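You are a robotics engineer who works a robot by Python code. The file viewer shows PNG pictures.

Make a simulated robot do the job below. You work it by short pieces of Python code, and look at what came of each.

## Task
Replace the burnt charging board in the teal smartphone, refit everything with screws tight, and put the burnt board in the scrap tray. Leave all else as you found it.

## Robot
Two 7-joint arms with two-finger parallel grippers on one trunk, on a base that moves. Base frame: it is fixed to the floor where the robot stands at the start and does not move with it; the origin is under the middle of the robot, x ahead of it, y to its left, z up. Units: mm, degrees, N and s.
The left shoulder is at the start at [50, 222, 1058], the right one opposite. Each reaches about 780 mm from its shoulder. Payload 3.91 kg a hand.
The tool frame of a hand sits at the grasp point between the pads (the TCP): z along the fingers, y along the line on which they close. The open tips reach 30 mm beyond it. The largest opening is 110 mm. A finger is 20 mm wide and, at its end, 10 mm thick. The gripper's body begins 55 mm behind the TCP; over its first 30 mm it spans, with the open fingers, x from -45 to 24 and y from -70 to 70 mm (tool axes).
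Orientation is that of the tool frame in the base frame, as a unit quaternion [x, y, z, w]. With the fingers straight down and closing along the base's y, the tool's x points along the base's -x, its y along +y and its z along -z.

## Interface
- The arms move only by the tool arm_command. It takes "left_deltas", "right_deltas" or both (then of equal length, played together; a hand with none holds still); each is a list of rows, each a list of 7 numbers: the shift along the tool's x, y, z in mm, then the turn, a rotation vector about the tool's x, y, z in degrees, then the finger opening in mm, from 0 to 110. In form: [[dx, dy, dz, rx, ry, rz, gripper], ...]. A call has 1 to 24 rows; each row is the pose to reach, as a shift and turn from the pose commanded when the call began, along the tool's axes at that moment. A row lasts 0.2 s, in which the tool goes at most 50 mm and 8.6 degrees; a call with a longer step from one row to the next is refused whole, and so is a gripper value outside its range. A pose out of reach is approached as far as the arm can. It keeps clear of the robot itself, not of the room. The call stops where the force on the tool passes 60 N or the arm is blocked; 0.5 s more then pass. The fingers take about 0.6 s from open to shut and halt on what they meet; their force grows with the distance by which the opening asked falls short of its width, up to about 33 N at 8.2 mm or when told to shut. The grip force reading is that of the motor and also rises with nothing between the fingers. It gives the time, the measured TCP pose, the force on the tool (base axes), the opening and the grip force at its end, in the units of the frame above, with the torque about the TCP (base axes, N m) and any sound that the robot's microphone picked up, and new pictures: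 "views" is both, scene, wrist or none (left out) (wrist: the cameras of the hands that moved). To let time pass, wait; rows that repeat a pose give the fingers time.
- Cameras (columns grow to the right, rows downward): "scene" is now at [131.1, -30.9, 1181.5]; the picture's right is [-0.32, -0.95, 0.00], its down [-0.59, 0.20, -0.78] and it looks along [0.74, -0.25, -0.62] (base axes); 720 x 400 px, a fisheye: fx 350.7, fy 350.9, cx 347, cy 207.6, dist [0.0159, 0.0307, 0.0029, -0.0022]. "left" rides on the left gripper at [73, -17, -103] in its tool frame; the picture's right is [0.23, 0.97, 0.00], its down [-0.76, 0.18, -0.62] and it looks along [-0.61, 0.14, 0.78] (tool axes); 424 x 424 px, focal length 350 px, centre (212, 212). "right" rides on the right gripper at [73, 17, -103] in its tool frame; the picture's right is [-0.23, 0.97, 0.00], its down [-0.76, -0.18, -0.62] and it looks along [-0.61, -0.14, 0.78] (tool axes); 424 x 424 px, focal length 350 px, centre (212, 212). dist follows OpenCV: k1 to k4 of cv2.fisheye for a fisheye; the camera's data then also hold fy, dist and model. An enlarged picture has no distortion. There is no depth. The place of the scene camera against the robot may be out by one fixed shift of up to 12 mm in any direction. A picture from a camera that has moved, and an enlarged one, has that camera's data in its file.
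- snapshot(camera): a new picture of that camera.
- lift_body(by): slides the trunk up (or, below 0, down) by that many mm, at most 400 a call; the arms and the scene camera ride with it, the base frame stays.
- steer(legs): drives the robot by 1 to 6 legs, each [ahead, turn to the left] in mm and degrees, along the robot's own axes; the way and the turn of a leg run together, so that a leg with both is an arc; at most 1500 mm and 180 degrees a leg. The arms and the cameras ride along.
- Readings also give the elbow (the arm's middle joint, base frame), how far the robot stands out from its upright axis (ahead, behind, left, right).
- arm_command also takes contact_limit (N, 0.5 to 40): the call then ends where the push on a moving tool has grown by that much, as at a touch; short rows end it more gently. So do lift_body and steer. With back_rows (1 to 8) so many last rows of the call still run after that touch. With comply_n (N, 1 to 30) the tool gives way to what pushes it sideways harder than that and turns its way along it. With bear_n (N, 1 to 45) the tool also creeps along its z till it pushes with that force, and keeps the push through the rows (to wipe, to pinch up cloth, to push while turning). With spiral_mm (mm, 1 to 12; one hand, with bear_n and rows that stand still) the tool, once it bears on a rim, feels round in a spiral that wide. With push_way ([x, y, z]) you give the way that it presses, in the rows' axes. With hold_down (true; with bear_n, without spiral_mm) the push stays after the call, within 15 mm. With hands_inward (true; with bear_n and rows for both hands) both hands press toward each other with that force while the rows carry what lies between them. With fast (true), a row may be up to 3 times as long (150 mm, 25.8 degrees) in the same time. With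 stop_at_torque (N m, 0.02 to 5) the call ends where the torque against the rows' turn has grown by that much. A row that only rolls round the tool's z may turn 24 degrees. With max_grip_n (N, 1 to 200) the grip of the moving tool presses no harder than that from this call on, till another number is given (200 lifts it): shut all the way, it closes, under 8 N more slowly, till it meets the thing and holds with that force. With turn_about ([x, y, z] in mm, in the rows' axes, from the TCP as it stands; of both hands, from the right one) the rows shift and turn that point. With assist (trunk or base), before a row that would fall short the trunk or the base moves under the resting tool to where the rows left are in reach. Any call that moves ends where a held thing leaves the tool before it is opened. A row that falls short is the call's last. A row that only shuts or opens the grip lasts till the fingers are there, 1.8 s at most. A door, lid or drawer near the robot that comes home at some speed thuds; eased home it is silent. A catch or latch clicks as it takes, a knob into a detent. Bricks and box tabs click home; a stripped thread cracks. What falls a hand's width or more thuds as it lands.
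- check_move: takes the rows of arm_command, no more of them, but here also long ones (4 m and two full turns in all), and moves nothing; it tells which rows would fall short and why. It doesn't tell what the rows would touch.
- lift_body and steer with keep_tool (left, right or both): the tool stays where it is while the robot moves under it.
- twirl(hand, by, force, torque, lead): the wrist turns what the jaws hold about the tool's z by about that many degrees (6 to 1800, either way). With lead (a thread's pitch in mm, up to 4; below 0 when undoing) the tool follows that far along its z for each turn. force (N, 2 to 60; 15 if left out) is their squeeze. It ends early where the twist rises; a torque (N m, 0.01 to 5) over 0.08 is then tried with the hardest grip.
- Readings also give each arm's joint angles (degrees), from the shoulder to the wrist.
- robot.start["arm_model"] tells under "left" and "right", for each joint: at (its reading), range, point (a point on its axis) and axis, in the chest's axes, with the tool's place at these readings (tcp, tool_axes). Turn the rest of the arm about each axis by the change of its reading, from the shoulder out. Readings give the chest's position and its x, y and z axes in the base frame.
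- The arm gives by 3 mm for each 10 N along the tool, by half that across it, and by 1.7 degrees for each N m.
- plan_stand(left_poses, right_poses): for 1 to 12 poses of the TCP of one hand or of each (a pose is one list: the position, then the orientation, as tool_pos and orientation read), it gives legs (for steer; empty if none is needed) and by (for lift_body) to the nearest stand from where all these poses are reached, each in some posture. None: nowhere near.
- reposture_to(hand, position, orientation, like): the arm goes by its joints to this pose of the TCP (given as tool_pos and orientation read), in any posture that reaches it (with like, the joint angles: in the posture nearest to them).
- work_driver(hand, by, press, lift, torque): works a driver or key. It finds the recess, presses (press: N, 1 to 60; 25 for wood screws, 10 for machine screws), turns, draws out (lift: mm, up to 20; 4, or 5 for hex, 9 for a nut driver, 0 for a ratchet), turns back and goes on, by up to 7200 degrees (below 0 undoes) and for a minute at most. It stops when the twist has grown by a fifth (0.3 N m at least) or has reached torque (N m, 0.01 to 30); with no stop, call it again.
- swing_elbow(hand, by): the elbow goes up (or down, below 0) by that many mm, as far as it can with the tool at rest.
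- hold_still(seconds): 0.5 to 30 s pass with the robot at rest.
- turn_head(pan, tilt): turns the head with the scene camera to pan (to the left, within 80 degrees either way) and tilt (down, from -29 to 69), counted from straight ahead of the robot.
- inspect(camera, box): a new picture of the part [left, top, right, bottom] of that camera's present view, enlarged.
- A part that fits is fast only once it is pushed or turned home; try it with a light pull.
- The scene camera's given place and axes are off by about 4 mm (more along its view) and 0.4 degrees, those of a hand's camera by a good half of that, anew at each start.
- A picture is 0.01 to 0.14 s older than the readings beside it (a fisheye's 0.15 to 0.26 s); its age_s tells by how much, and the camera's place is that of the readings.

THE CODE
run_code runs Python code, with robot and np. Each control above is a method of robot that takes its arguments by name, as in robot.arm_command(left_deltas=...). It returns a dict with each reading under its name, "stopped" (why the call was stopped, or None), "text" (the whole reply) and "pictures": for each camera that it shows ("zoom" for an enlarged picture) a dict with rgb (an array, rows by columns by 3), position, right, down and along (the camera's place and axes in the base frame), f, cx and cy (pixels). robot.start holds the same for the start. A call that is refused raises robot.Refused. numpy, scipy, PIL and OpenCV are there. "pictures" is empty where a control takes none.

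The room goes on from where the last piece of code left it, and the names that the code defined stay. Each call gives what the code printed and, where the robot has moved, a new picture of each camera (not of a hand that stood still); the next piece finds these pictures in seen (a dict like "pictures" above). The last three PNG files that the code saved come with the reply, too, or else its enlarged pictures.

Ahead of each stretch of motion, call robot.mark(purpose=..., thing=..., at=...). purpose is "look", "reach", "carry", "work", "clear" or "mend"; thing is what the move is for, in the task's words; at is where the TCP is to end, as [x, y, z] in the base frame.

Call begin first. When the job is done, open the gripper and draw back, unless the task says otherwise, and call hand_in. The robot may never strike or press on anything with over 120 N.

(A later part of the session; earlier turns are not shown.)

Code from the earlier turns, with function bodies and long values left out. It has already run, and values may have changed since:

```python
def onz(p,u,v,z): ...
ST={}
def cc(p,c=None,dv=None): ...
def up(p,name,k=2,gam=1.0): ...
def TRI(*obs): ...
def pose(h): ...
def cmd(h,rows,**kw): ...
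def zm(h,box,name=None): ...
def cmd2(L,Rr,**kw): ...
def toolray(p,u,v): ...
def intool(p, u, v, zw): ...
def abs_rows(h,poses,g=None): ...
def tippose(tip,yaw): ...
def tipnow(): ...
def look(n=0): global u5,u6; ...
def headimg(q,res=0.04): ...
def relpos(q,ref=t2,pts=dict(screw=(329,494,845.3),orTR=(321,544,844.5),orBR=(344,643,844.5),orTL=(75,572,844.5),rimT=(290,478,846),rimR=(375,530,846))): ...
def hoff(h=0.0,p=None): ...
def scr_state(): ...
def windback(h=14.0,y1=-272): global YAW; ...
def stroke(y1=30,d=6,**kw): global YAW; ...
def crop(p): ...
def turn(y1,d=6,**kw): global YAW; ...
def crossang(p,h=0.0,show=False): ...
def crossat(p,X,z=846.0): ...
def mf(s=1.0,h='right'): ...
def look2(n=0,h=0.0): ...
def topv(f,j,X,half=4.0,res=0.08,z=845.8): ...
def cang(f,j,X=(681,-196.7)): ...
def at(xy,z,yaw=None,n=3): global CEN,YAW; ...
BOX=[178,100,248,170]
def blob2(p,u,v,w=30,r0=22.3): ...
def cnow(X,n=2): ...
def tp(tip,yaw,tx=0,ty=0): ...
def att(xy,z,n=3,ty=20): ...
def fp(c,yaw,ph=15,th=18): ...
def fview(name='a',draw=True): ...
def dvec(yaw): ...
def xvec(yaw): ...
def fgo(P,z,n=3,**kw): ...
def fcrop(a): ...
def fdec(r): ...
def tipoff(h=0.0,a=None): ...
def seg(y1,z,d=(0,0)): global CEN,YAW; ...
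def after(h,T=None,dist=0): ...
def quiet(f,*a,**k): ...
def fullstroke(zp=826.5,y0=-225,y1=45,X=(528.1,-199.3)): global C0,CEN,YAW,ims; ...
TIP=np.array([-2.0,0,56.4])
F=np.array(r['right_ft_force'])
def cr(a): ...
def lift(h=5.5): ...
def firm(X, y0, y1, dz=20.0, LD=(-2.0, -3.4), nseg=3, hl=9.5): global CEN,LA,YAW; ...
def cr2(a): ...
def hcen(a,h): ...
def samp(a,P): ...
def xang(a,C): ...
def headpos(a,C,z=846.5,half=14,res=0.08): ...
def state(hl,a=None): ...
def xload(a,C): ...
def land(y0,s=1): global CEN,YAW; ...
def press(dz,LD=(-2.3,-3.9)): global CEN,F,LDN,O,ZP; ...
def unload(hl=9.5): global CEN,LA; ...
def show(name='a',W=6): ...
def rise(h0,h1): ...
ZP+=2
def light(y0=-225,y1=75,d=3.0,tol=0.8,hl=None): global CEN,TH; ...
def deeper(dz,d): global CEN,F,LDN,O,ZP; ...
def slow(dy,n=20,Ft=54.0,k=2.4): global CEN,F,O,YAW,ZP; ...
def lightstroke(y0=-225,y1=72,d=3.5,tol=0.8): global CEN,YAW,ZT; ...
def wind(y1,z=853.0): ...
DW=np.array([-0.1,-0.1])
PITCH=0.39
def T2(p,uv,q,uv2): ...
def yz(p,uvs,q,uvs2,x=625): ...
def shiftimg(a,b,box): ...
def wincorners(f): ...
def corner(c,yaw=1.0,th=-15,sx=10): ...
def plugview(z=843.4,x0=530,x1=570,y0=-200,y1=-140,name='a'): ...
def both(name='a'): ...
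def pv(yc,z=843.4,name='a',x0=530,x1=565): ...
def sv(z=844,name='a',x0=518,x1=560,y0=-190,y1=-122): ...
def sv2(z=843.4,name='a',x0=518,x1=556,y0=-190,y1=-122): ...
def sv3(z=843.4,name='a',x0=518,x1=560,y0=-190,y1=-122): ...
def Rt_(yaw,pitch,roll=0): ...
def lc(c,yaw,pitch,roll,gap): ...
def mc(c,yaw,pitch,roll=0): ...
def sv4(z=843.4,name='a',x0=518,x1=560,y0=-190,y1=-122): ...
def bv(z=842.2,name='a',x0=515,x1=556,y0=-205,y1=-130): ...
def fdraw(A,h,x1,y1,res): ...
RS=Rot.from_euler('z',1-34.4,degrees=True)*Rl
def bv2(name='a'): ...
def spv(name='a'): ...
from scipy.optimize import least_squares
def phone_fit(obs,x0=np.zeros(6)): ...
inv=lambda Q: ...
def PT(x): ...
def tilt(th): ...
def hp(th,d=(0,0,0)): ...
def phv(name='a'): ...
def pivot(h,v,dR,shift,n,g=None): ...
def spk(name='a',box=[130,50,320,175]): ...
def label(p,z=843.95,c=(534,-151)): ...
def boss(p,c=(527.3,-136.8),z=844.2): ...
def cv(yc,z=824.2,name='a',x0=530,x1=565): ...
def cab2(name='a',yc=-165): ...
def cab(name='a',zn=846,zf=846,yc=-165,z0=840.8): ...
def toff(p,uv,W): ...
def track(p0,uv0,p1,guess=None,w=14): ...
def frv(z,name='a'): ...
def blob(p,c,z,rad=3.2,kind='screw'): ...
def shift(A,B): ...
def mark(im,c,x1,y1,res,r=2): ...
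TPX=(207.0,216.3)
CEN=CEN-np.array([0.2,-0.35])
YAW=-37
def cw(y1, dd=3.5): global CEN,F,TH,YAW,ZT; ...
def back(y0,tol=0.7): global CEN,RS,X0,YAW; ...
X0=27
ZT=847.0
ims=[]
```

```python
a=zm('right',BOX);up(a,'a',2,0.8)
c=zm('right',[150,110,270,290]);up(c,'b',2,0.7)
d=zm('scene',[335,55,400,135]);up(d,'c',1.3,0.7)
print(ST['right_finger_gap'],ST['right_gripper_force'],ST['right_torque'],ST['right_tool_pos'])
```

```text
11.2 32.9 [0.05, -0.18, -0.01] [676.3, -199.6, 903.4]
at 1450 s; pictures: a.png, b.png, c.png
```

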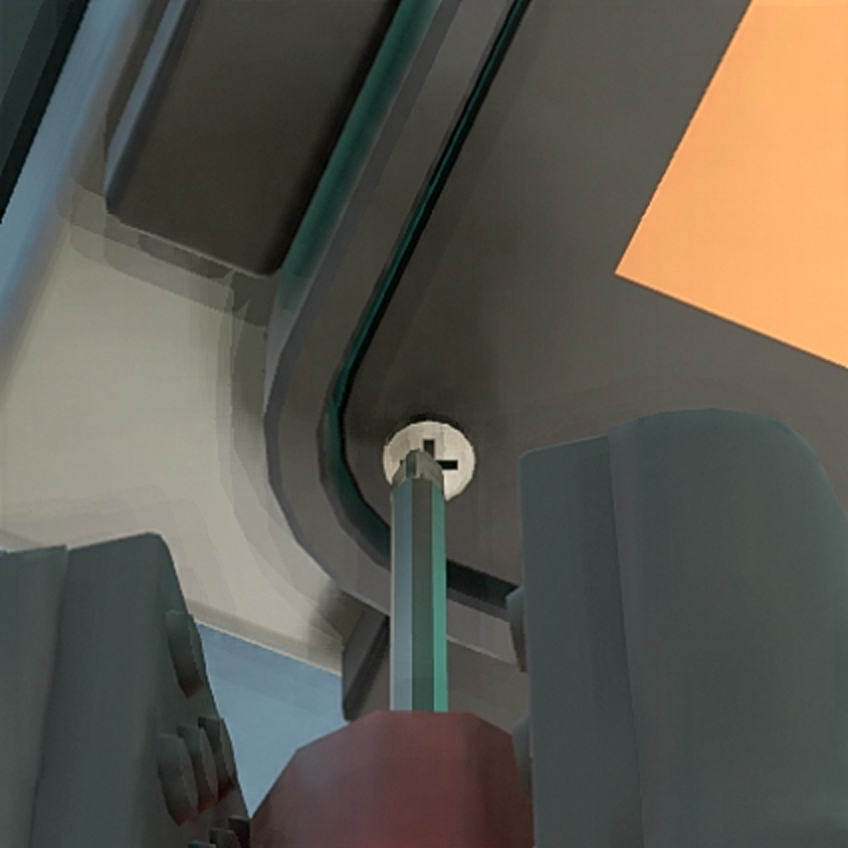

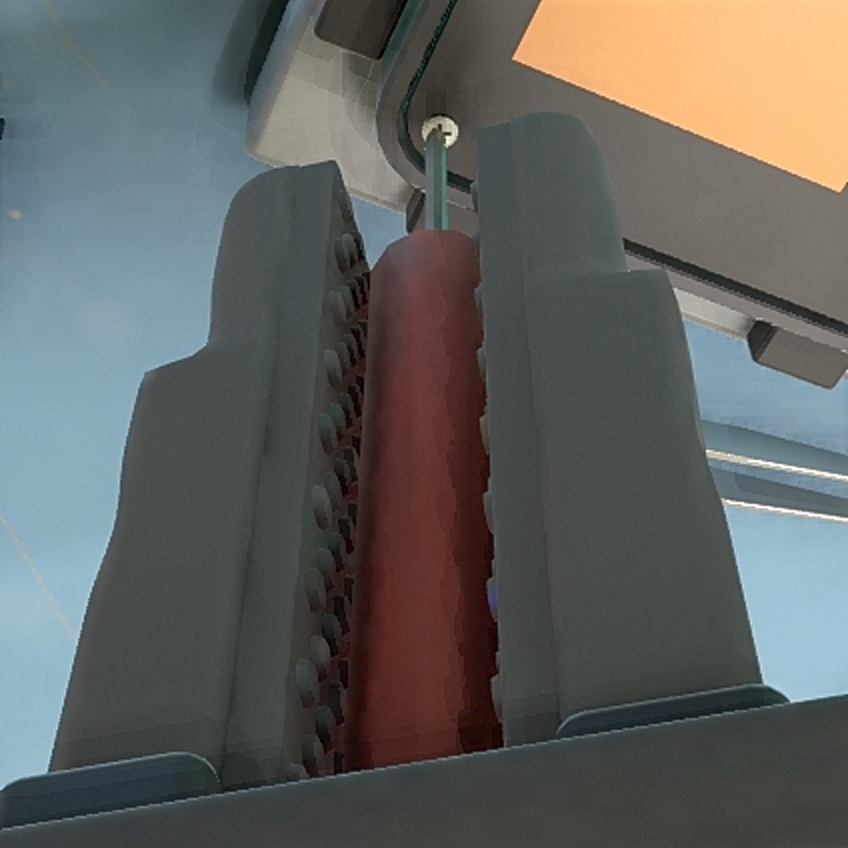

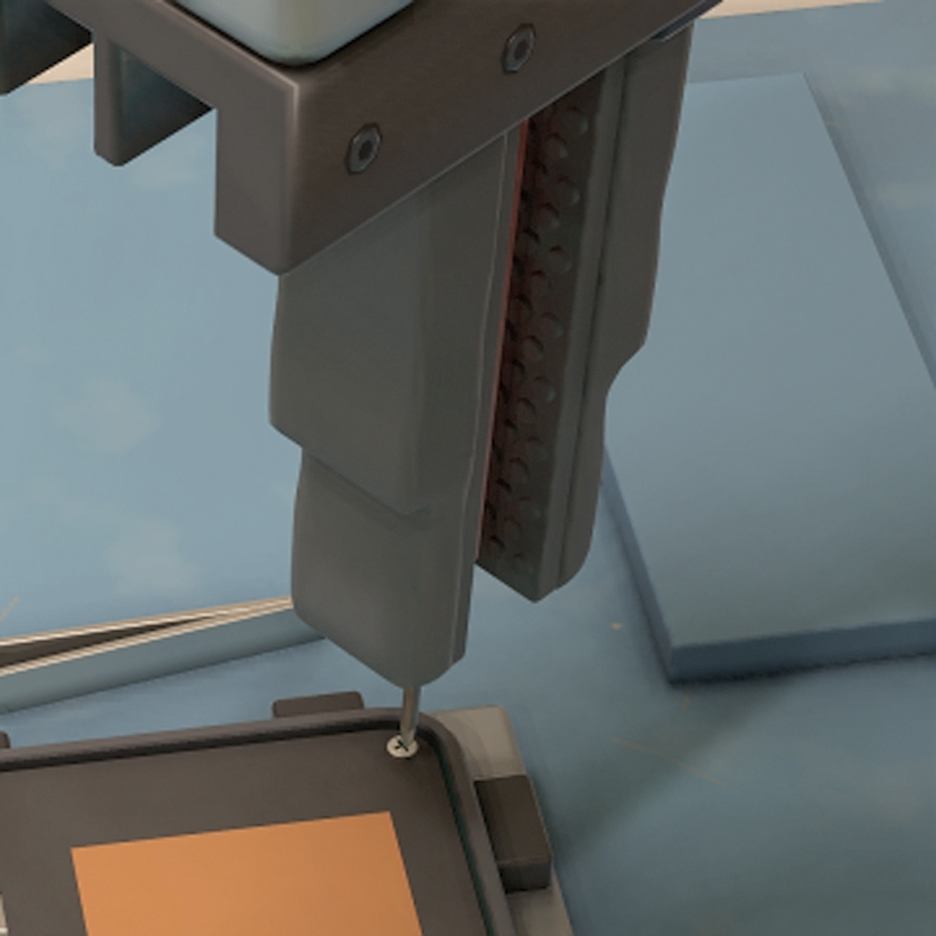

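```python
def retip(new):
    global TPX,TIP,CEN,O
    a=zm('right',BOX);q=cc(a);R=pose('right')[1];tz=(a['tcp']+R.apply(TIP))[2]
    dT=onz(q,*new,tz)-onz(q,*TPX,tz);TIP=TIP+R.inv().apply(dT);CEN=CEN+dT[:2];TPX=new
    Cc,O=hcen(a,0);print('TIP',TIP,'O',O,'cross',xload(a,Cc))
retip((209.0,224.5));ims=[]
for i in range(2):
    r,x=slow(-30,n=12,Ft=51,k=1.95)
    if r['stopped'] or r.get('heard') or np.hypot(*O)>1.3: break
show()
```

```text
TIP [-2.77 -0.01 56.4 ] O [-0.27 -0.55] cross (np.float64(22.0), 48)
yaw 8 F [-1.  -0.4 47.7] T 0.18 off [-0.7 -1. ] cross [20.0, 21.0]   t 1452.5
yaw -22 F [-1.6 -1.2 49.9] T 0.18 off [-0.7 -0.4] cross [20.0, 25.0]   t 1455.3
at 1455 s; pictures: scene, right, a.png
```

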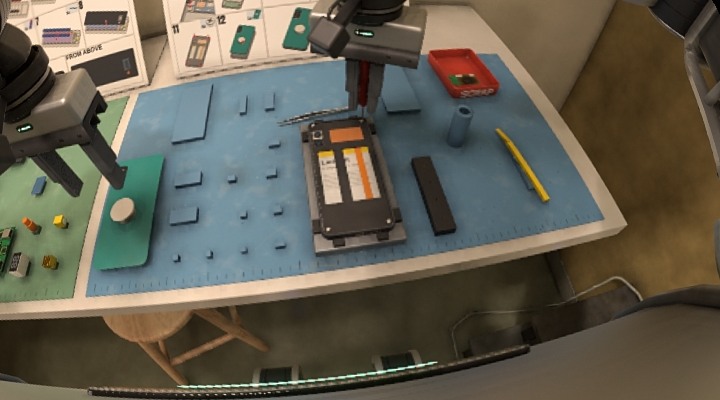

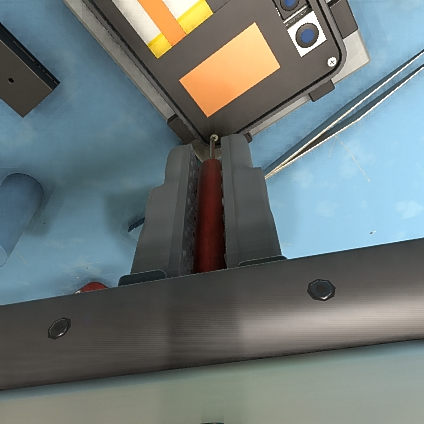

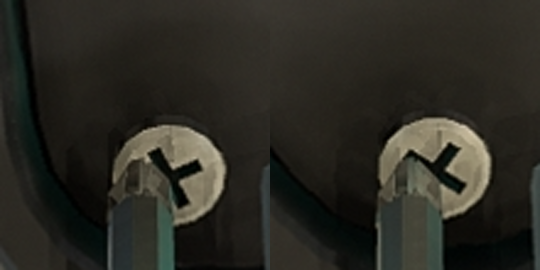

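```python
ims=[]
for i in range(3):
    r,x=slow(-40,n=20,Ft=55,k=1.95)
    if r['stopped'] or r.get('heard') or np.hypot(*O)>1.3: break
show()
```

```text
yaw -62 F [-1.8 -2.1 55.5] T 0.15 off [-0.3  0.1] cross [19.0, 38.0]   t 1459.7
yaw -102 F [-2.2  0.4 55.3] T 0.2 off [-0.2 -0.2] cross [20.0, 39.0]   t 1463.9
yaw -142 F [ 0.2 -0.4 51.9] T 0.14 off [-0.2 -0. ] cross [15.0, 27.0]   t 1468.2
at 1468 s; pictures: scene, right, a.png
```

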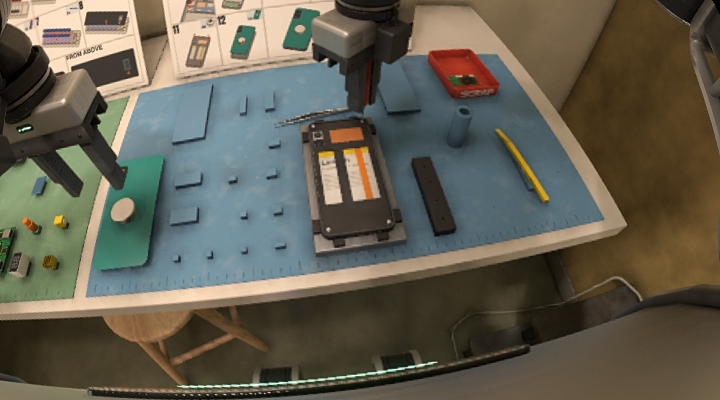

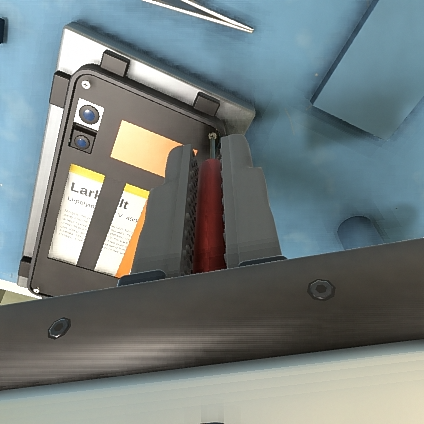

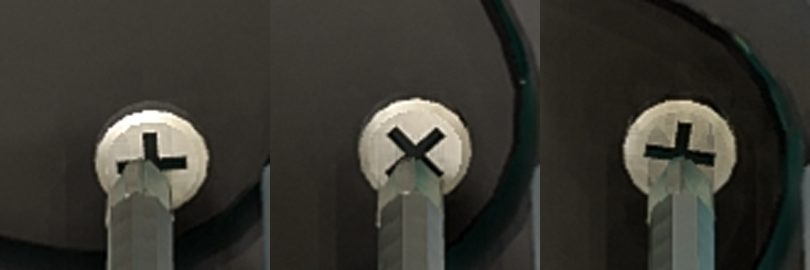

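```python
def xfit(a,Cc):
    # fit of a dark cross on the head, the bit masked out
    gx,gy=np.meshgrid(np.arange(-1.5,1.5,0.05),np.arange(-1.5,1.5,0.05),indexing='ij');g,U,V=samp(a,np.stack([Cc[0]+gx,Cc[1]+gy,np.full_like(gx,Cc[2])],-1))
    m=(np.hypot(gx,gy)<1.45)&~((abs(U-TPX[0])<np.clip(7+(V-TPX[1]+3)*0.8,0,16))&(V>TPX[1]-4))
    top=np.percentile(g[m],75);t=np.clip(g/top/0.8,0.2,1)[m];x=gx[m];y=gy[m]
    def f(p):
        c,s=np.cos(np.radians(p[2])),np.sin(np.radians(p[2]));u=(x-p[0])*c+(y-p[1])*s;v=-(x-p[0])*s+(y-p[1])*c
        sg=lambda d:1/(1+np.exp(d/0.045));k=np.maximum(sg(abs(u)-1.12)*sg(abs(v)-0.22),sg(abs(v)-1.12)*sg(abs(u)-0.22));return 1-0.8*k-t
    b=min([least_squares(f,[0,0,a0],x_scale=[0.1,0.1,5]) for a0 in(-30,0,30)],key=lambda s:s.cost)
    return round((b.x[2]+45)%90-45,1)
def creep(dy,n=24,Ft=55.0,k=1.95):
    r,x=quiet(slow,dy,n,Ft,k);a=zm('right',BOX);Cc,o=hcen(a,0);xf=xfit(a,Cc)
    print('yaw',round(YAW),'F',F,'T',r['right_torque'][2],'off',np.round(O,1),'cross',float(x),xf,r.get('heard') or '',r['stopped'] or '','t',ST['clock'])
    return (r['stopped'] or r.get('heard') or np.hypot(*O)>1.3),xf
a=zm('right',BOX);print(xfit(a,hcen(a,0)[0]));ims=[]
for i in range(4):
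    bad,xf=creep(-34)
    if bad or xf<2: break
show()
```

```text
17.3
yaw -176 F [-0.4 -1.5 54.2] T 0.21 off [-0.1 -0.2] cross 18.0 17.6   t 1473.2
yaw -210 F [-0.8 -1.5 56.7] T 0.19 off [-0.1 -0.2] cross 15.0 17.5   t 1478.2
yaw -244 F [-1.4 -1.8 57.9] T 0.21 off [-0.3 -0.2] cross 13.0 14.3   t 1483.3
yaw -278 F [-2.9 -0.6 54.9] T 0.19 off [-0.5 -0.3] cross 14.0 13.6   t 1488.4
at 1488 s; pictures: scene, right, a.png
```

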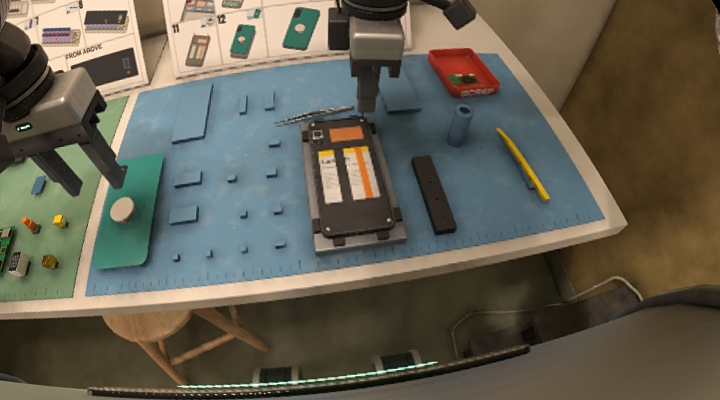

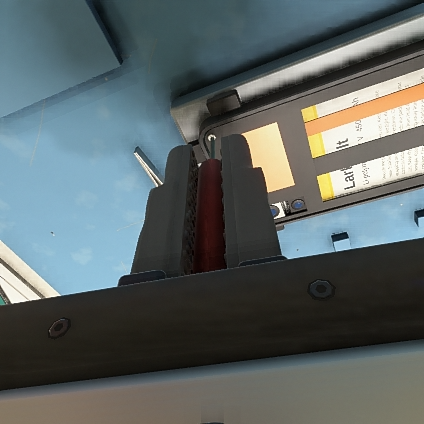

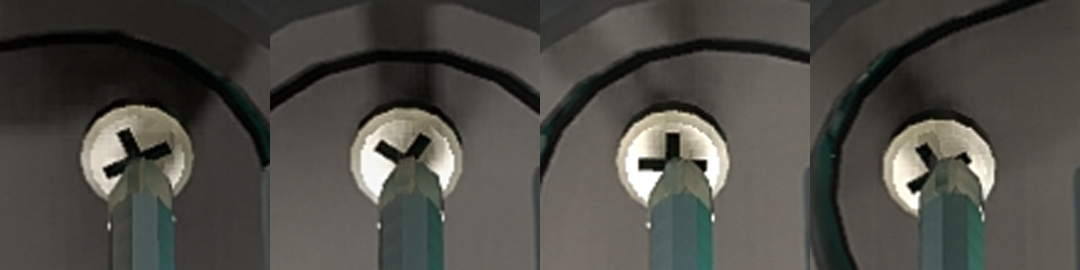

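```python
def off(hl=7.0):
    global CEN
    Cu=CEN-LDN;dz=ZT-ZP
    r=quiet(cmd,'right',abs_rows('right',[tippose([*(CEN+(Cu-CEN)*k),z],YAW) for k,z in ((0.3,ZP+dz*0.33),(0.7,ZP+dz*0.7),(1,ZT),(1,ZT+4),(1,ZT+hl),(1,ZT+hl))]));CEN=Cu
    a=zm('right',BOX);Cc,o=hcen(a,hl);c,Cc=xang(a,Cc);print('lifted: cross',c,xfit(a,Cc),'off',np.round(o,1),r.get('heard') or '',r['right_ft_force']);up(a,'a',2,0.8);return a
robot.mark(purpose='clear',thing='far right screw',at=[680,-197,910])
a=off()
d=zm('scene',[355,105,385,135]);up(d,'b',0.9,0.7)
FRSAVE=(CEN.copy(),ZT,YAW)
```

```text
lifted: cross 11.2 11.2 off [ 0.8 -0.3]  [0.2, 0.2, -0.4]
at 1490 s; pictures: scene, right, a.png, b.png
```

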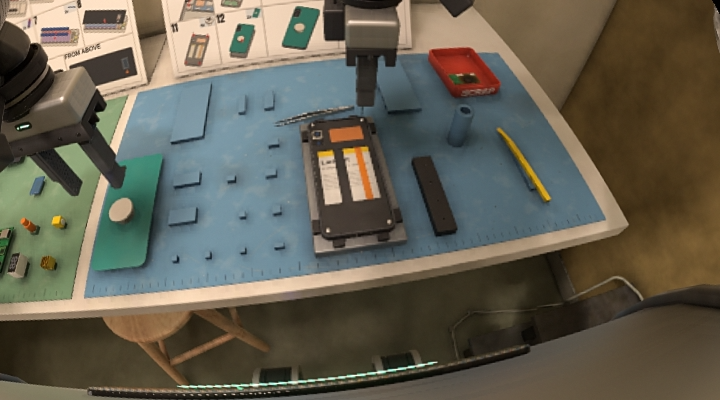

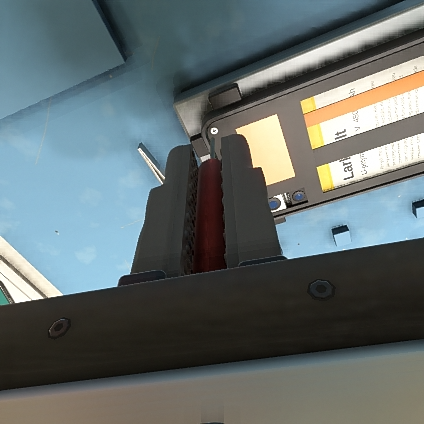

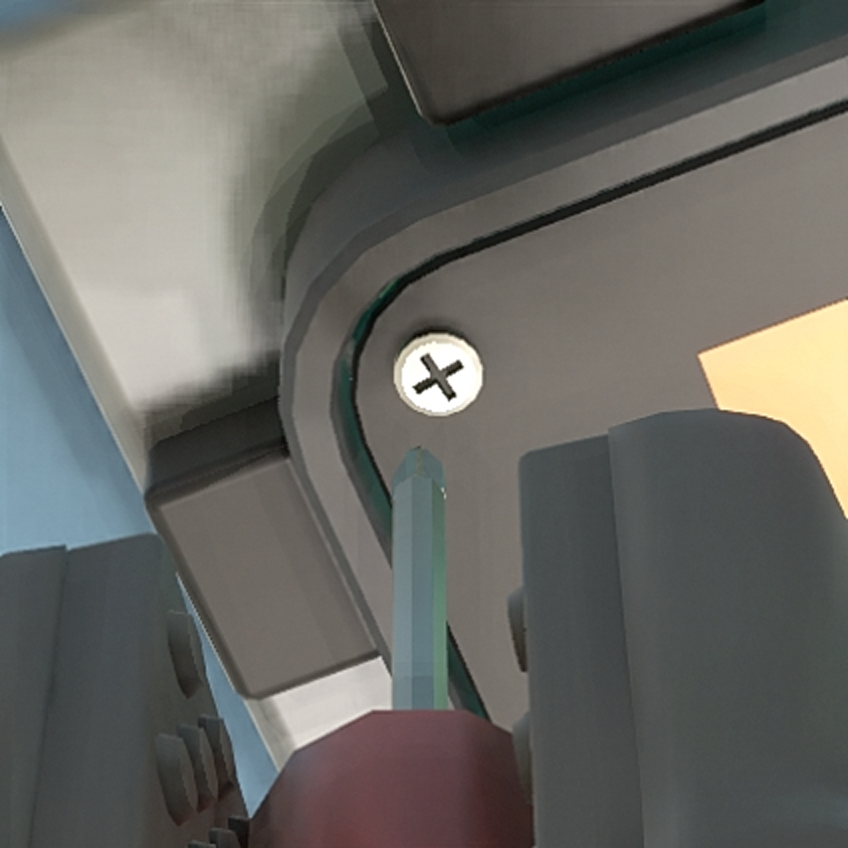

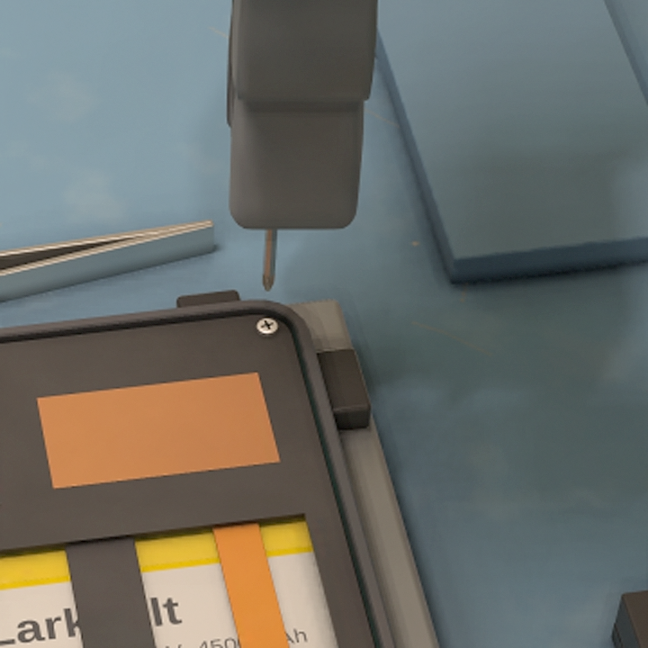

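```python
retip((209.3,223.5))
def travel(xy,y1,zend,zm_=860.0):
    global CEN,YAW
    z0=tipnow()[2];n=int(np.ceil(abs(y1-YAW)/20.5))+1;n=max(n,10);seq=[]
    ys=np.r_[YAW+np.sign(y1-YAW)*6,np.linspace(YAW+np.sign(y1-YAW)*6,y1,n)[1:]]
    for i,y in enumerate(ys):
        s=(i+1)/n;e=s*s*(3-2*s);z=min(zm_,z0+s*40,zend+(1-s)*40)
        seq.append(tippose([*(CEN+(np.array(xy)-CEN)*e),z],y))
    seq+=[seq[-1]]*2
    r=cmd('right',abs_rows('right',seq));CEN=np.array(xy,float);YAW=y1
    print([l for l in r['text'].split('\n') if 'right' in l and 'joint' in l]);return r
robot.mark(purpose='reach',thing='near right screw',at=[528,-202,905])
travel((528.6,-200.5),72,854.5)
a=zm('right',BOX);up(a,'a',2,0.8)
d=zm('scene',[370,195,410,240]);up(d,'b',1,0.7)
```

```text
TIP [-2.69  0.03 56.4 ] O [1.9  2.83] cross (np.float64(12.0), 81)
Traceback (most recent call last):
  File "code366", line 13, in <module>
    travel((528.6,-200.5),72,854.5)
    ~~~~~~^^^^^^^^^^^^^^^^^^^^^^^^^
  File "code366", line 10, in travel
    r=cmd('right',abs_rows('right',seq));CEN=np.array(xy,float);YAW=y1
  File "code23", line 27, in cmd
    r=upd(robot.arm_command(**{h+'_deltas':rows},**kw)); GR[h]=rows[-1][6]; rep(h,r)
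          ~~~~~~~~~~~~~~~~~^^^^^^^^^^^^^^^^^^^^^^^^^^^
Refused: row 2 steps farther than a row can; nothing moved
at 1490 s; pictures: scene, 2486_zoom.png
```

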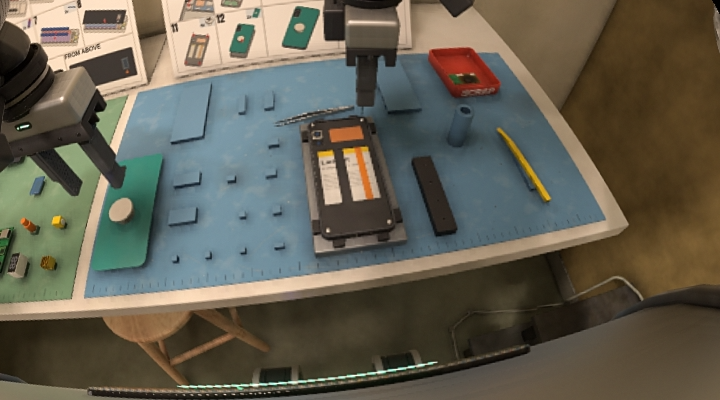

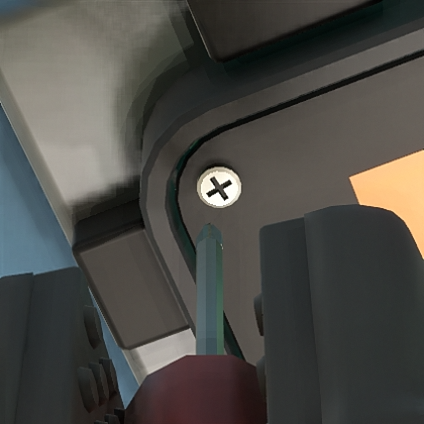

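```python
def travel(xy,y1,zend,zm_=861.0):
    global CEN,YAW
    z0=tipnow()[2];n=max(int(np.ceil(abs(y1-YAW)/19.5))+2,10);seq=[];sg=np.sign(y1-YAW)
    ys=np.r_[np.linspace(YAW+sg*6,y1-sg*6,n-1),y1]
    for i,y in enumerate(ys):
        s=(i+1)/n;e=s*s*(3-2*s);z=min(zm_,z0+s*45,zend+(1-s)*45)
        seq.append(tippose([*(CEN+(np.array(xy)-CEN)*e),z],y))
    seq+=[seq[-1]]*2
    r=cmd('right',abs_rows('right',seq),fast=True);CEN=np.array(xy,float);YAW=y1
    print([l for l in r['text'].split('\n') if 'right' in l and 'joint' in l]);return r
travel((528.6,-200.5),72,854.5)
a=zm('right',BOX);up(a,'a',2,0.8)
d=zm('scene',[370,195,410,240]);up(d,'b',1,0.7)
```

```text
right read [ 528.2 -202.4  910.6] [72.18  0.09  0.07] F [-0.3, 0.4, -0.3] T [0.0, -0.01, -0.01] gap 11.2 gf 33.3 t 1495.3 stopped: None
   > left_mean force: [-0.16, 0.13, -0.36]
   > right_mean force: [0.32, -0.24, -0.1]
   > stops so far: 1, the hardest at 62 N
['right_joint angles: [96.1, 32.8, -85.8, 132.3, -81.1, 92.0, -152.9]', "right joints allow a turn about the tool's z of: [330.0, -20.0]"]
at 1495 s; pictures: scene, right, a.png, b.png
```

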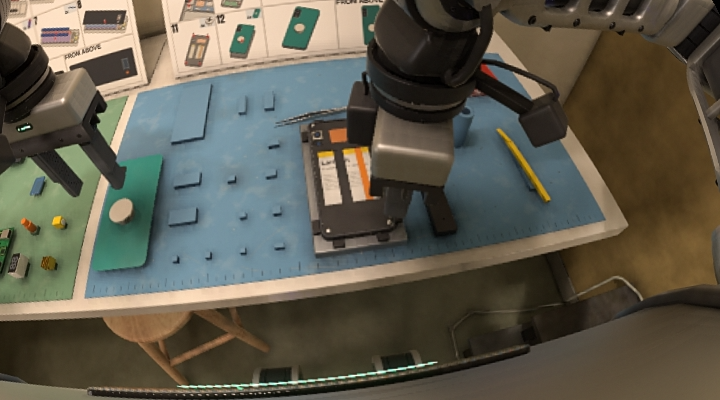

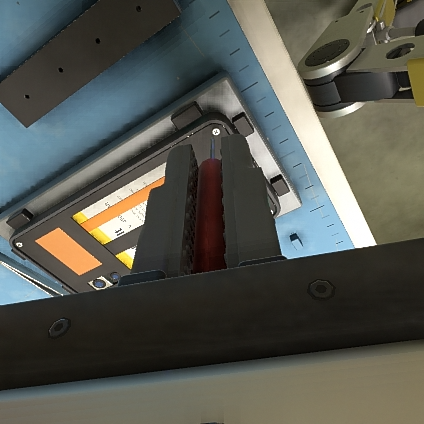

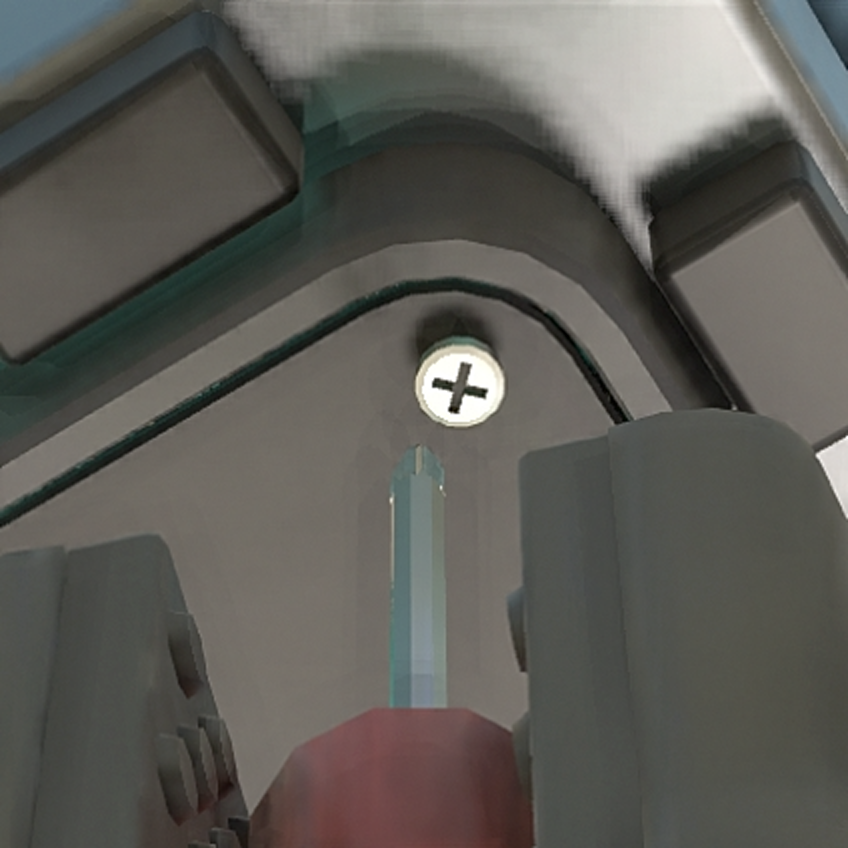

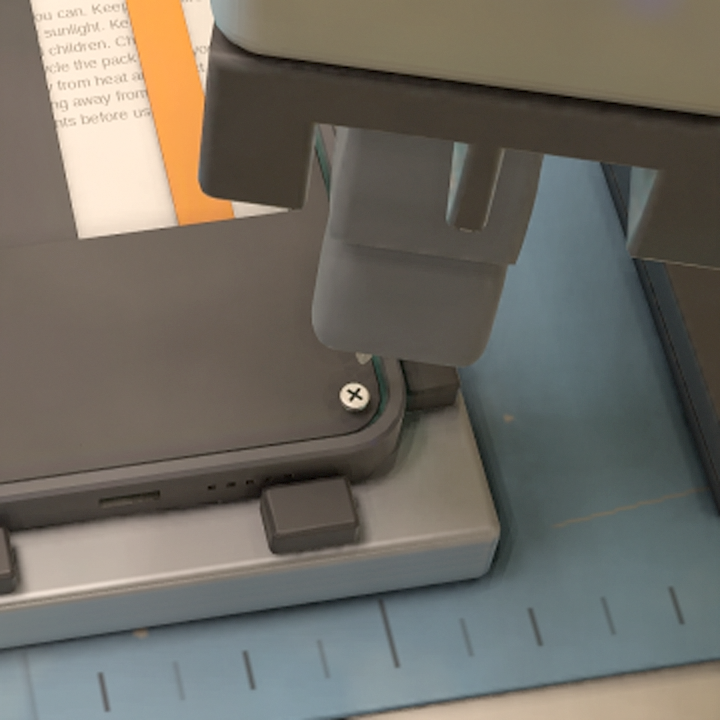

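```python
tip_,e1=TRI((d,364,364),(a,*TPX));hd_,e2=TRI((d,355,395),(a,460.5/2-.25,387/2-.25));df=tip_-hd_;print(df,e1,e2)
hl=float(df[2]);Cc,o=hcen(a,hl);X0,Cc=xang(a,Cc);H0=headpos(a,Cc);print('off',o,'cross',X0)
def seton(o,hl):
    global CEN,ZT,ims
    CEN=CEN-o;ZT=tipnow()[2]-hl
    r=quiet(cmd,'right',abs_rows('right',[tippose([*CEN,z],YAW) for z in (ZT+4,ZT+2,ZT+0.5,ZT+0.5,ZT+0.5)]))
    o,a=tipoff(0.5);log=['set on: ZT %.1f off %s F %s'%(ZT,np.round(o,1),r['right_mean force'])];ims.append(cr(a))
    for i in range(2):
        if np.hypot(*o)<0.7: break
        r=quiet(at,CEN-o*0.85,ZT+0.4);o,a=tipoff(0.4);log.append('%s'%np.round(o,1))
    CEN=CEN-o*0.7;print(*log)
assert 4<hl<9
robot.mark(purpose='work',thing='near right screw',at=[527,-202,902])
ims=[];KZ=2.6;LL=np.array([-0.115,-0.195]);TH=0
seton(o,hl)
def cw(y1,dd=3.0):
    global YAW,CEN,ZT,TH,F
    Lv=LL*dd;y0=YAW;n=int(np.ceil((abs(y1-y0)-5)/19));C1=CEN+DW*(abs(y1-y0)/320)
    seq=[] if tipnow()[2]<ZT-dd+0.5 else [tippose([*(CEN+Lv*0.5),ZT-dd*0.5],y0)]
    seq+=[tippose([*(CEN+Lv),ZT-dd],y0-5)]
    seq+=[tippose([*(CEN+(C1-CEN)*k+Lv),ZT-dd-PITCH*k*abs(y1-y0)/360],y0-5+(y1-y0+5)*k) for k in np.arange(1,n+1)/n]
    r=quiet(cmd,'right',abs_rows('right',seq));YAW=y1;CEN=C1;ZT-=PITCH*abs(y1-y0)/360;TH+=y0-y1
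    F=np.array(r['right_ft_force']);a=zm('right',BOX);Cc,o=hcen(a,0);x=xfit(a,Cc);zt=ZT-dd+F[2]/KZ
    print('cw end off',np.round(o,1),'F',F,'Tz',r['right_torque'][2],'touch %.1f ZT %.1f'%(zt,ZT),'cross',x,'expect %.0f'%((X0-(y0-y1)+45)%90-45),'TH',TH,r.get('heard') or '',r['stopped'] or '','t',ST['clock'])
    CEN=CEN-o*0.5+F[:2]/6;ZT+=0.4*np.clip(zt-ZT,-1.5,1.5);ims.append(cr(a));return r
def wind(y1,z=853.0):
    s=np.sign(y1-YAW);n=int(np.ceil((abs(y1-YAW)-6)/19.8))
    return [tippose([*CEN,z],y) for y in np.linspace(YAW+s*6,y1,n+1)]
PITCH=0.35
cw(-225);show()
```

```text
[ 1.5  -0.9   5.48] [0.54, 0.54] [0.64, 0.64]
off [ 1.58 -0.77] cross -44.6
set on: ZT 849.0 off [-0.7  0. ] F [0.07, -0.22, -0.17] [0.4 0.8] [0.3 0.1]
cw end off [-0.5 -0.1] F [0.6 1.6 4.9] Tz -0.02 touch 847.6 ZT 848.7 cross 27.7 expect 18 TH 297   t 1502.1
at 1502 s; pictures: scene, right, a.png
```

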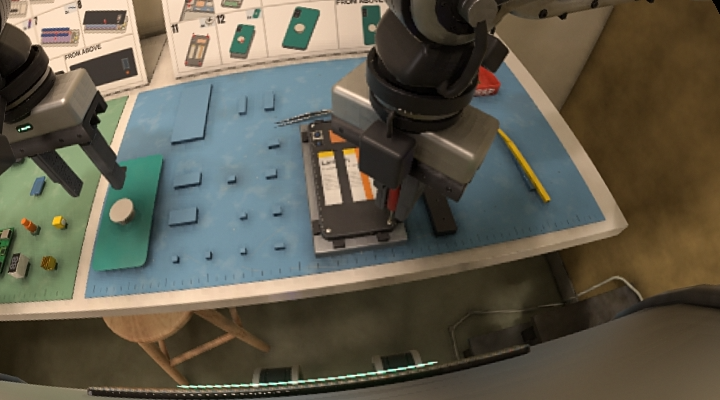

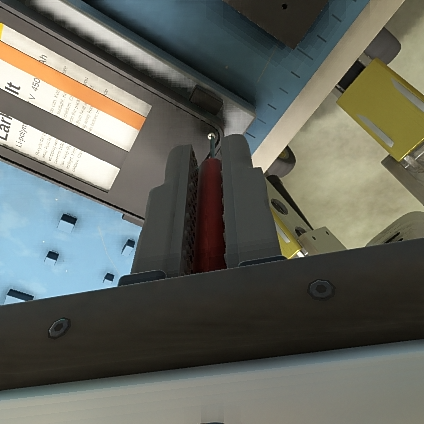

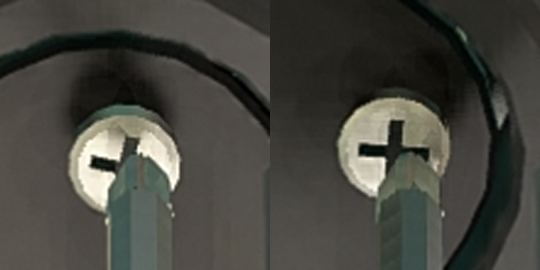

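```python
def back(y0,tol=0.95):
    global YAW,CEN,X0,RS
    z=tipnow()[2];seq=[tippose([*CEN,zz],YAW) for zz in (ZT,ZT+4) if zz>z]
    seq+=wind(y0,ZT+4.5);CEN=CEN-DW*(abs(y0-YAW)/320)
    seq+=[tippose([*CEN,zz],y0) for zz in (ZT+2,ZT+0.5,ZT+0.5)]
    r=quiet(cmd,'right',abs_rows('right',seq));YAW=y0
    a=zm('right',BOX);Cc,o=hcen(a,0.5);X0=xfit(a,Cc);RS=rise(H0,headpos(a,Cc));log=['land %s Fz %.1f cross %s rise %s'%(np.round(o,1),r['right_ft_force'][2],X0,[float(v) for v in RS]),r.get('heard') or ''];ims.append(cr(a))
    for i in range(2):
        if np.hypot(*o)<tol: break
        r=quiet(at,CEN-o*0.8,ZT+0.4);o,a=tipoff(0.4);log.append('%s'%np.round(o,1))
    CEN=CEN-o*0.6;print(*log)
def rundown(y0,y1,n,dd=3.2):
    for i in range(n):
        x0=X0;r=cw(y1,dd)
        if r['stopped'] or r.get('heard'): return
        back(y0)
        if abs((X0-(x0-(y0-y1))+45)%90-45)>13: print('slipped');return
ims=[];back(72);rundown(72,-225,3);show()
```

```text
land [-0. -0.] Fz 0.2 cross 24.8 rise [-0.52, -0.11, 0.85] 
cw end off [ 0. -0.] F [ 0.1 -1.2  8.2] Tz 0.0 touch 847.9 ZT 848.0 cross 1.3 expect -2 TH 594   t 1510.5
land [ 0.2 -0.5] Fz 0.7 cross -2.0 rise [-0.81, -0.07, 0.9] 
cw end off [0.3 0. ] F [-1.  -1.   8.3] Tz 0.01 touch 847.7 ZT 847.7 cross -25.8 expect -29 TH 891   t 1518.8
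land [0.1 0.7] Fz -0.2 cross -26.4 rise [-1.21, -0.15, 0.87] 
cw end off [-0.4  0.5] F [-0.3  1.2  8.4] Tz 0.03 touch 847.4 ZT 847.4 cross 37.0 expect 37 TH 1188   t 1527.4
land [-0.   0.2] Fz 2.5 cross 36.9 rise [-1.72, -0.14, 0.87]
at 1532 s; pictures: scene, right, a.png
```

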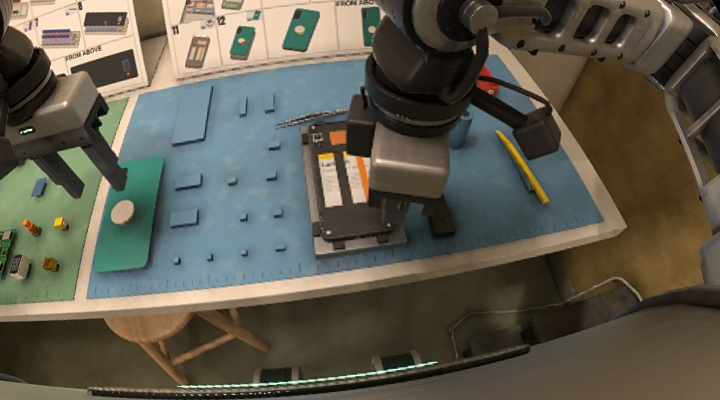

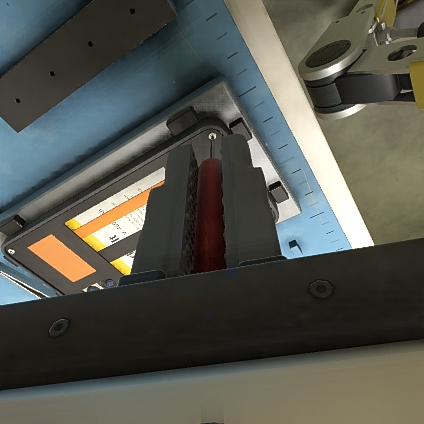

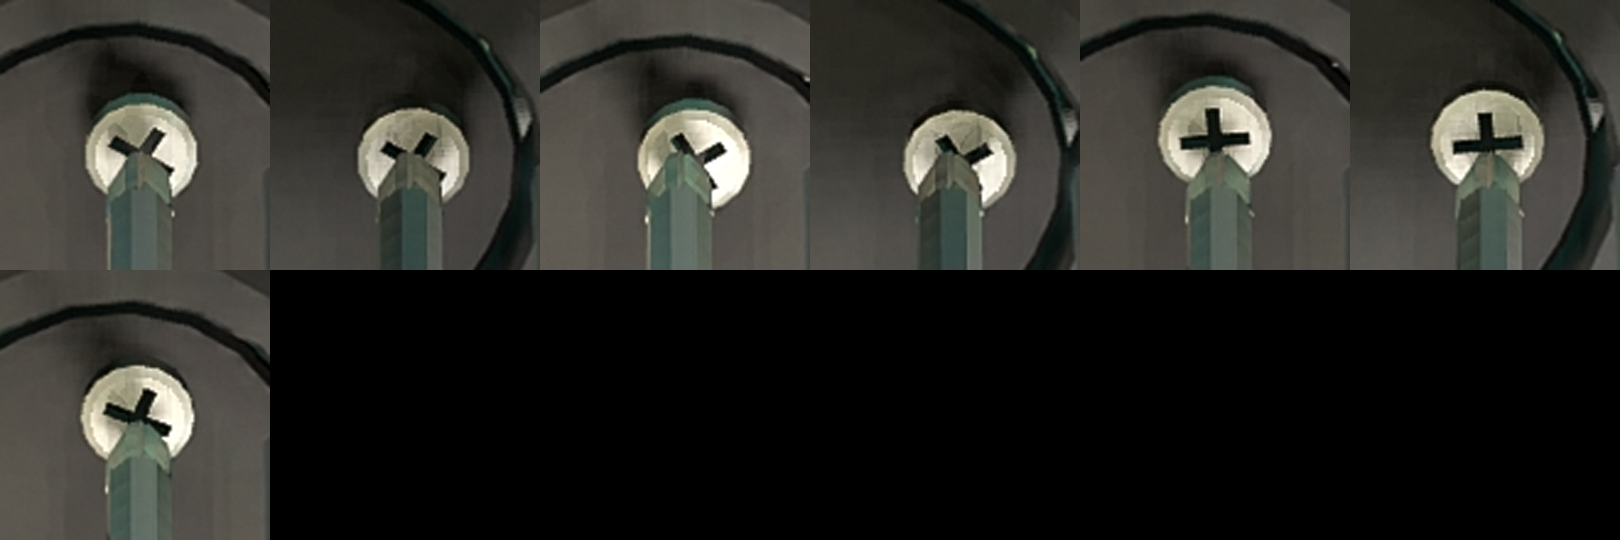

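```python
def finish(yend,step=70,dd=3.5):
    global X0,SUM
    while YAW-step>=yend-1:
        x0=X0;r=cw(YAW-step,dd);a=zm('right',BOX);X0=xfit(a,hcen(a,0)[0])
        lag=(X0-(x0-step)+10)%90-10;SUM+=step-lag;print('   turned %.0f, in all %.0f'%(step-lag,SUM))
        if r['stopped'] or r.get('heard') or lag>14: return
ims=[];SUM=1178.5;finish(-225,step=72);show()
```

```text
cw end off [0.5 0.1] F [-1.   0.8  7.6] Tz 0.05 touch 846.8 ZT 847.3 cross -34.8 expect -35 TH 1260   t 1533.7
   turned 72, in all 1250
cw end off [ 0.1 -0.2] F [ 0.5 -0.9  8. ] Tz 0.04 touch 846.6 ZT 847.0 cross -15.7 expect -17 TH 1332   t 1535.0
   turned 71, in all 1321
cw end off [-0.3  0.2] F [-0.4  0.  11. ] Tz 0.03 touch 847.5 ZT 846.8 cross 2.6 expect 2 TH 1404   t 1536.4
   turned 72, in all 1393
cw end off [-0.2 -0.3] F [ 1.1  0.4 10.9] Tz 0.03 touch 847.7 ZT 847.0 cross -24.4 expect 21 TH 1476   t 1538.0
   turned 27, in all 1420
at 1538 s; pictures: scene, right, a.png
```

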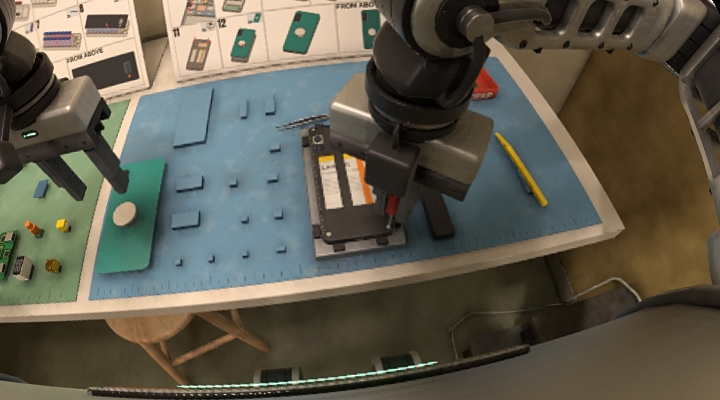

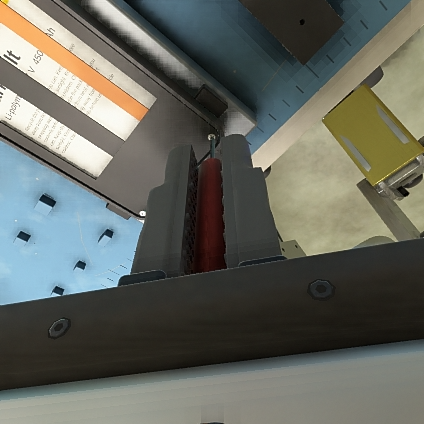

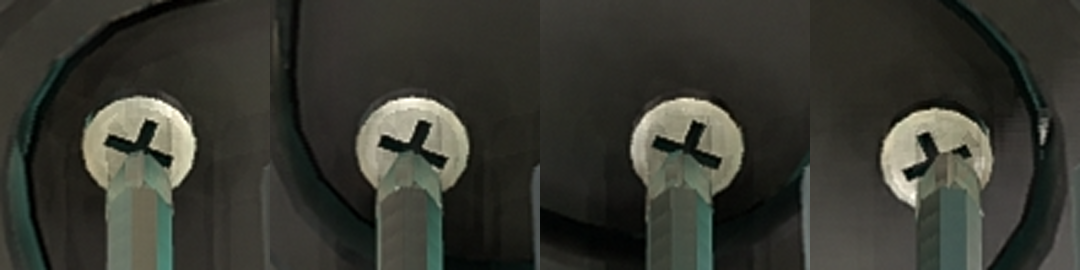

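```python
ims=[];back(72,tol=0.7)
r=press(11,(-2.3,-3.9));ims.append(cr(zm('right',BOX)))
assert np.hypot(*O)<1.2
r=deeper(float(np.clip((50-F[2])/2.6,5,9)),(-0.95,-1.6));show()
```

```text
land [-0.1 -0.3] Fz 0.6 cross -27.0 rise [-1.66, -0.11, 0.85] 
press [-3.  -0.5 27. ] [ 0.1 -0.3] (np.float64(-27.0), 30) 
deeper [ 2.2 -1.  49.5] [ 0.  -0.1] [-3.07 -3.89] 19.84615384615381
at 1544 s; pictures: scene, right, a.png
```

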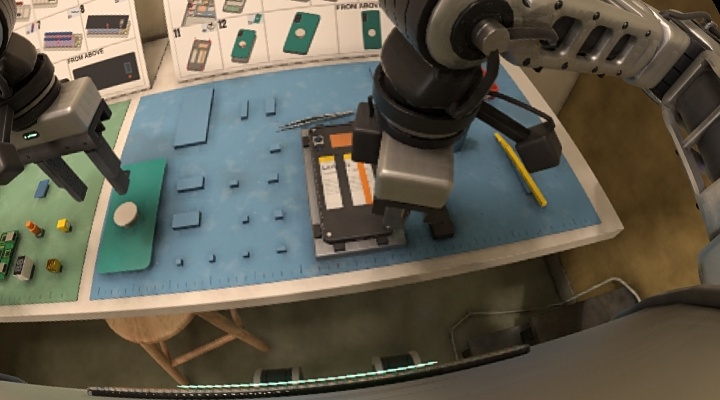

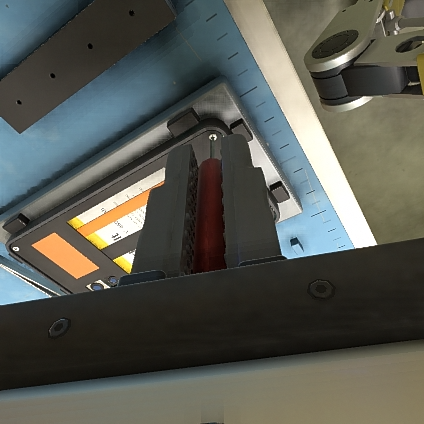

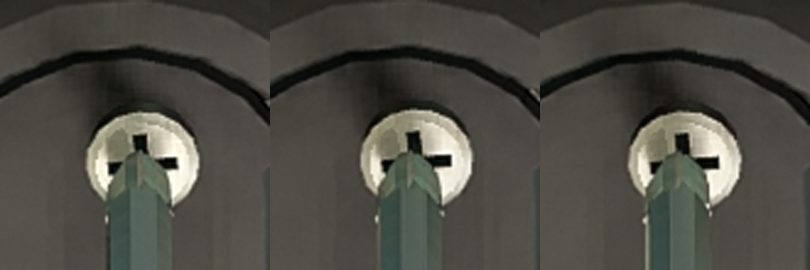

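```python
ims=[]
def tighten(target,yend,dy=-28,Ft=54.0,k=2.6,nmax=12):
    hist=[]
    for i in range(nmax):
        if YAW+dy<yend: print('end of range');break
        bad,xf=creep(dy,24,Ft,k);togo=(xf-target+45)%90-45;hist.append(togo)
        if bad: print('check');break
        if len(hist)>1 and (hist[-1]+hist[-2])/2<0: print('there');break
    print(np.round(hist,1))
tighten(44.4,-225,nmax=5);show()
```

```text
yaw 44 F [ 0.8 -0.3 49.8] T 0.05 off [-0.4 -0.6] cross -31.0 -39.7   t 1549.4
yaw 16 F [-3.1 -1.1 53.2] T 0.21 off [-0.4 -0.6] cross -39.0 -33.6   t 1554.5
yaw -12 F [-2.2 -1.4 52.1] T 0.18 off [-0.4 -0.5] cross -37.0 -35.3   t 1559.5
yaw -40 F [-0.1  1.4 54.9] T 0.25 off [-0.5 -0.3] cross -37.0 -37.3   t 1564.5
yaw -68 F [-0.3  0.3 53.2] T 0.14 off [-0.4 -0.2] cross -38.0 -37.8   t 1569.8
[ 5.9 12.  10.3  8.3  7.8]
at 1570 s; pictures: scene, right, a.png
```

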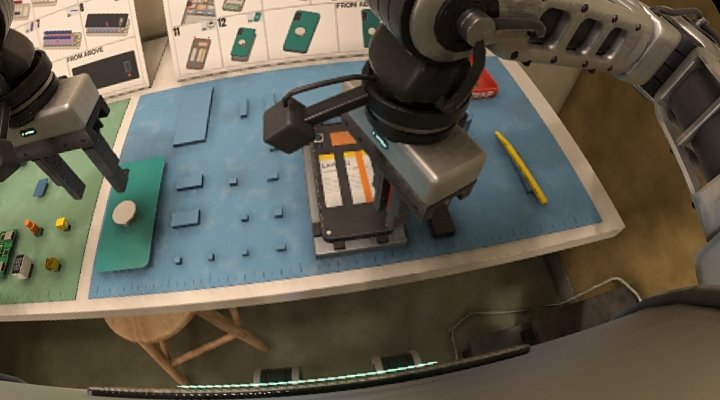

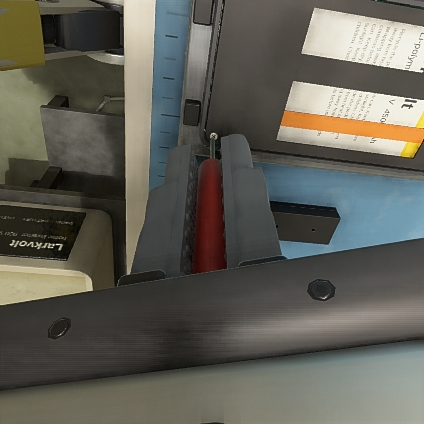

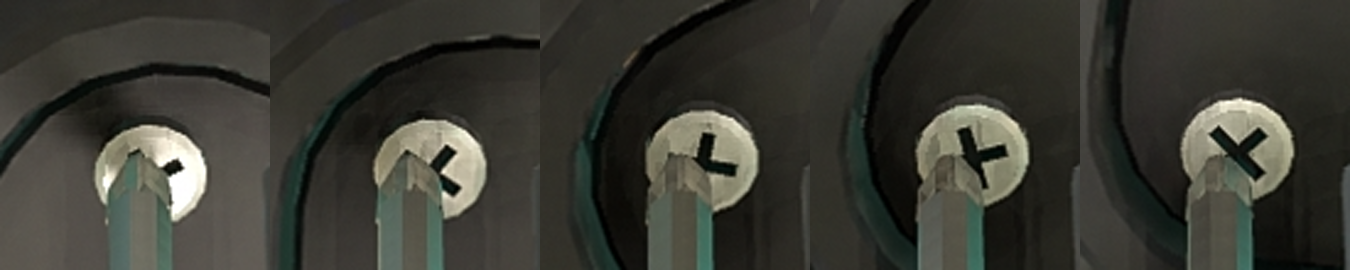

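```python
ims=[];tighten(44.4,-226,dy=-22,Ft=55,nmax=7);show(W=7)
```

```text
yaw -90 F [-1.6 -1.7 55.6] T 0.18 off [-0.  -0.3] cross -40.0 -39.6   t 1574.8
yaw -112 F [-0.7 -0.4 54.6] T 0.19 off [ 0.  -0.2] cross -43.0 -41.3   t 1579.8
yaw -134 F [-1.2 -0.1 54.6] T 0.19 off [-0.1 -0.1] cross -43.0 -43.4   t 1584.8
yaw -156 F [-0.5  0.8 53.6] T 0.17 off [-0. -0.] cross 44.0 -44.4   t 1589.9
yaw -178 F [-0.7 -2.  54.7] T 0.13 off [-0. -0.] cross -45.0 44.2   t 1595.2
yaw -200 F [ 0.4 -2.  57.3] T 0.22 off [-0.2 -0.2] cross -43.0 44.5   t 1600.2
there
[ 6.   4.3  2.2  1.2 -0.2  0.1]
at 1600 s; pictures: scene, right, a.png
```

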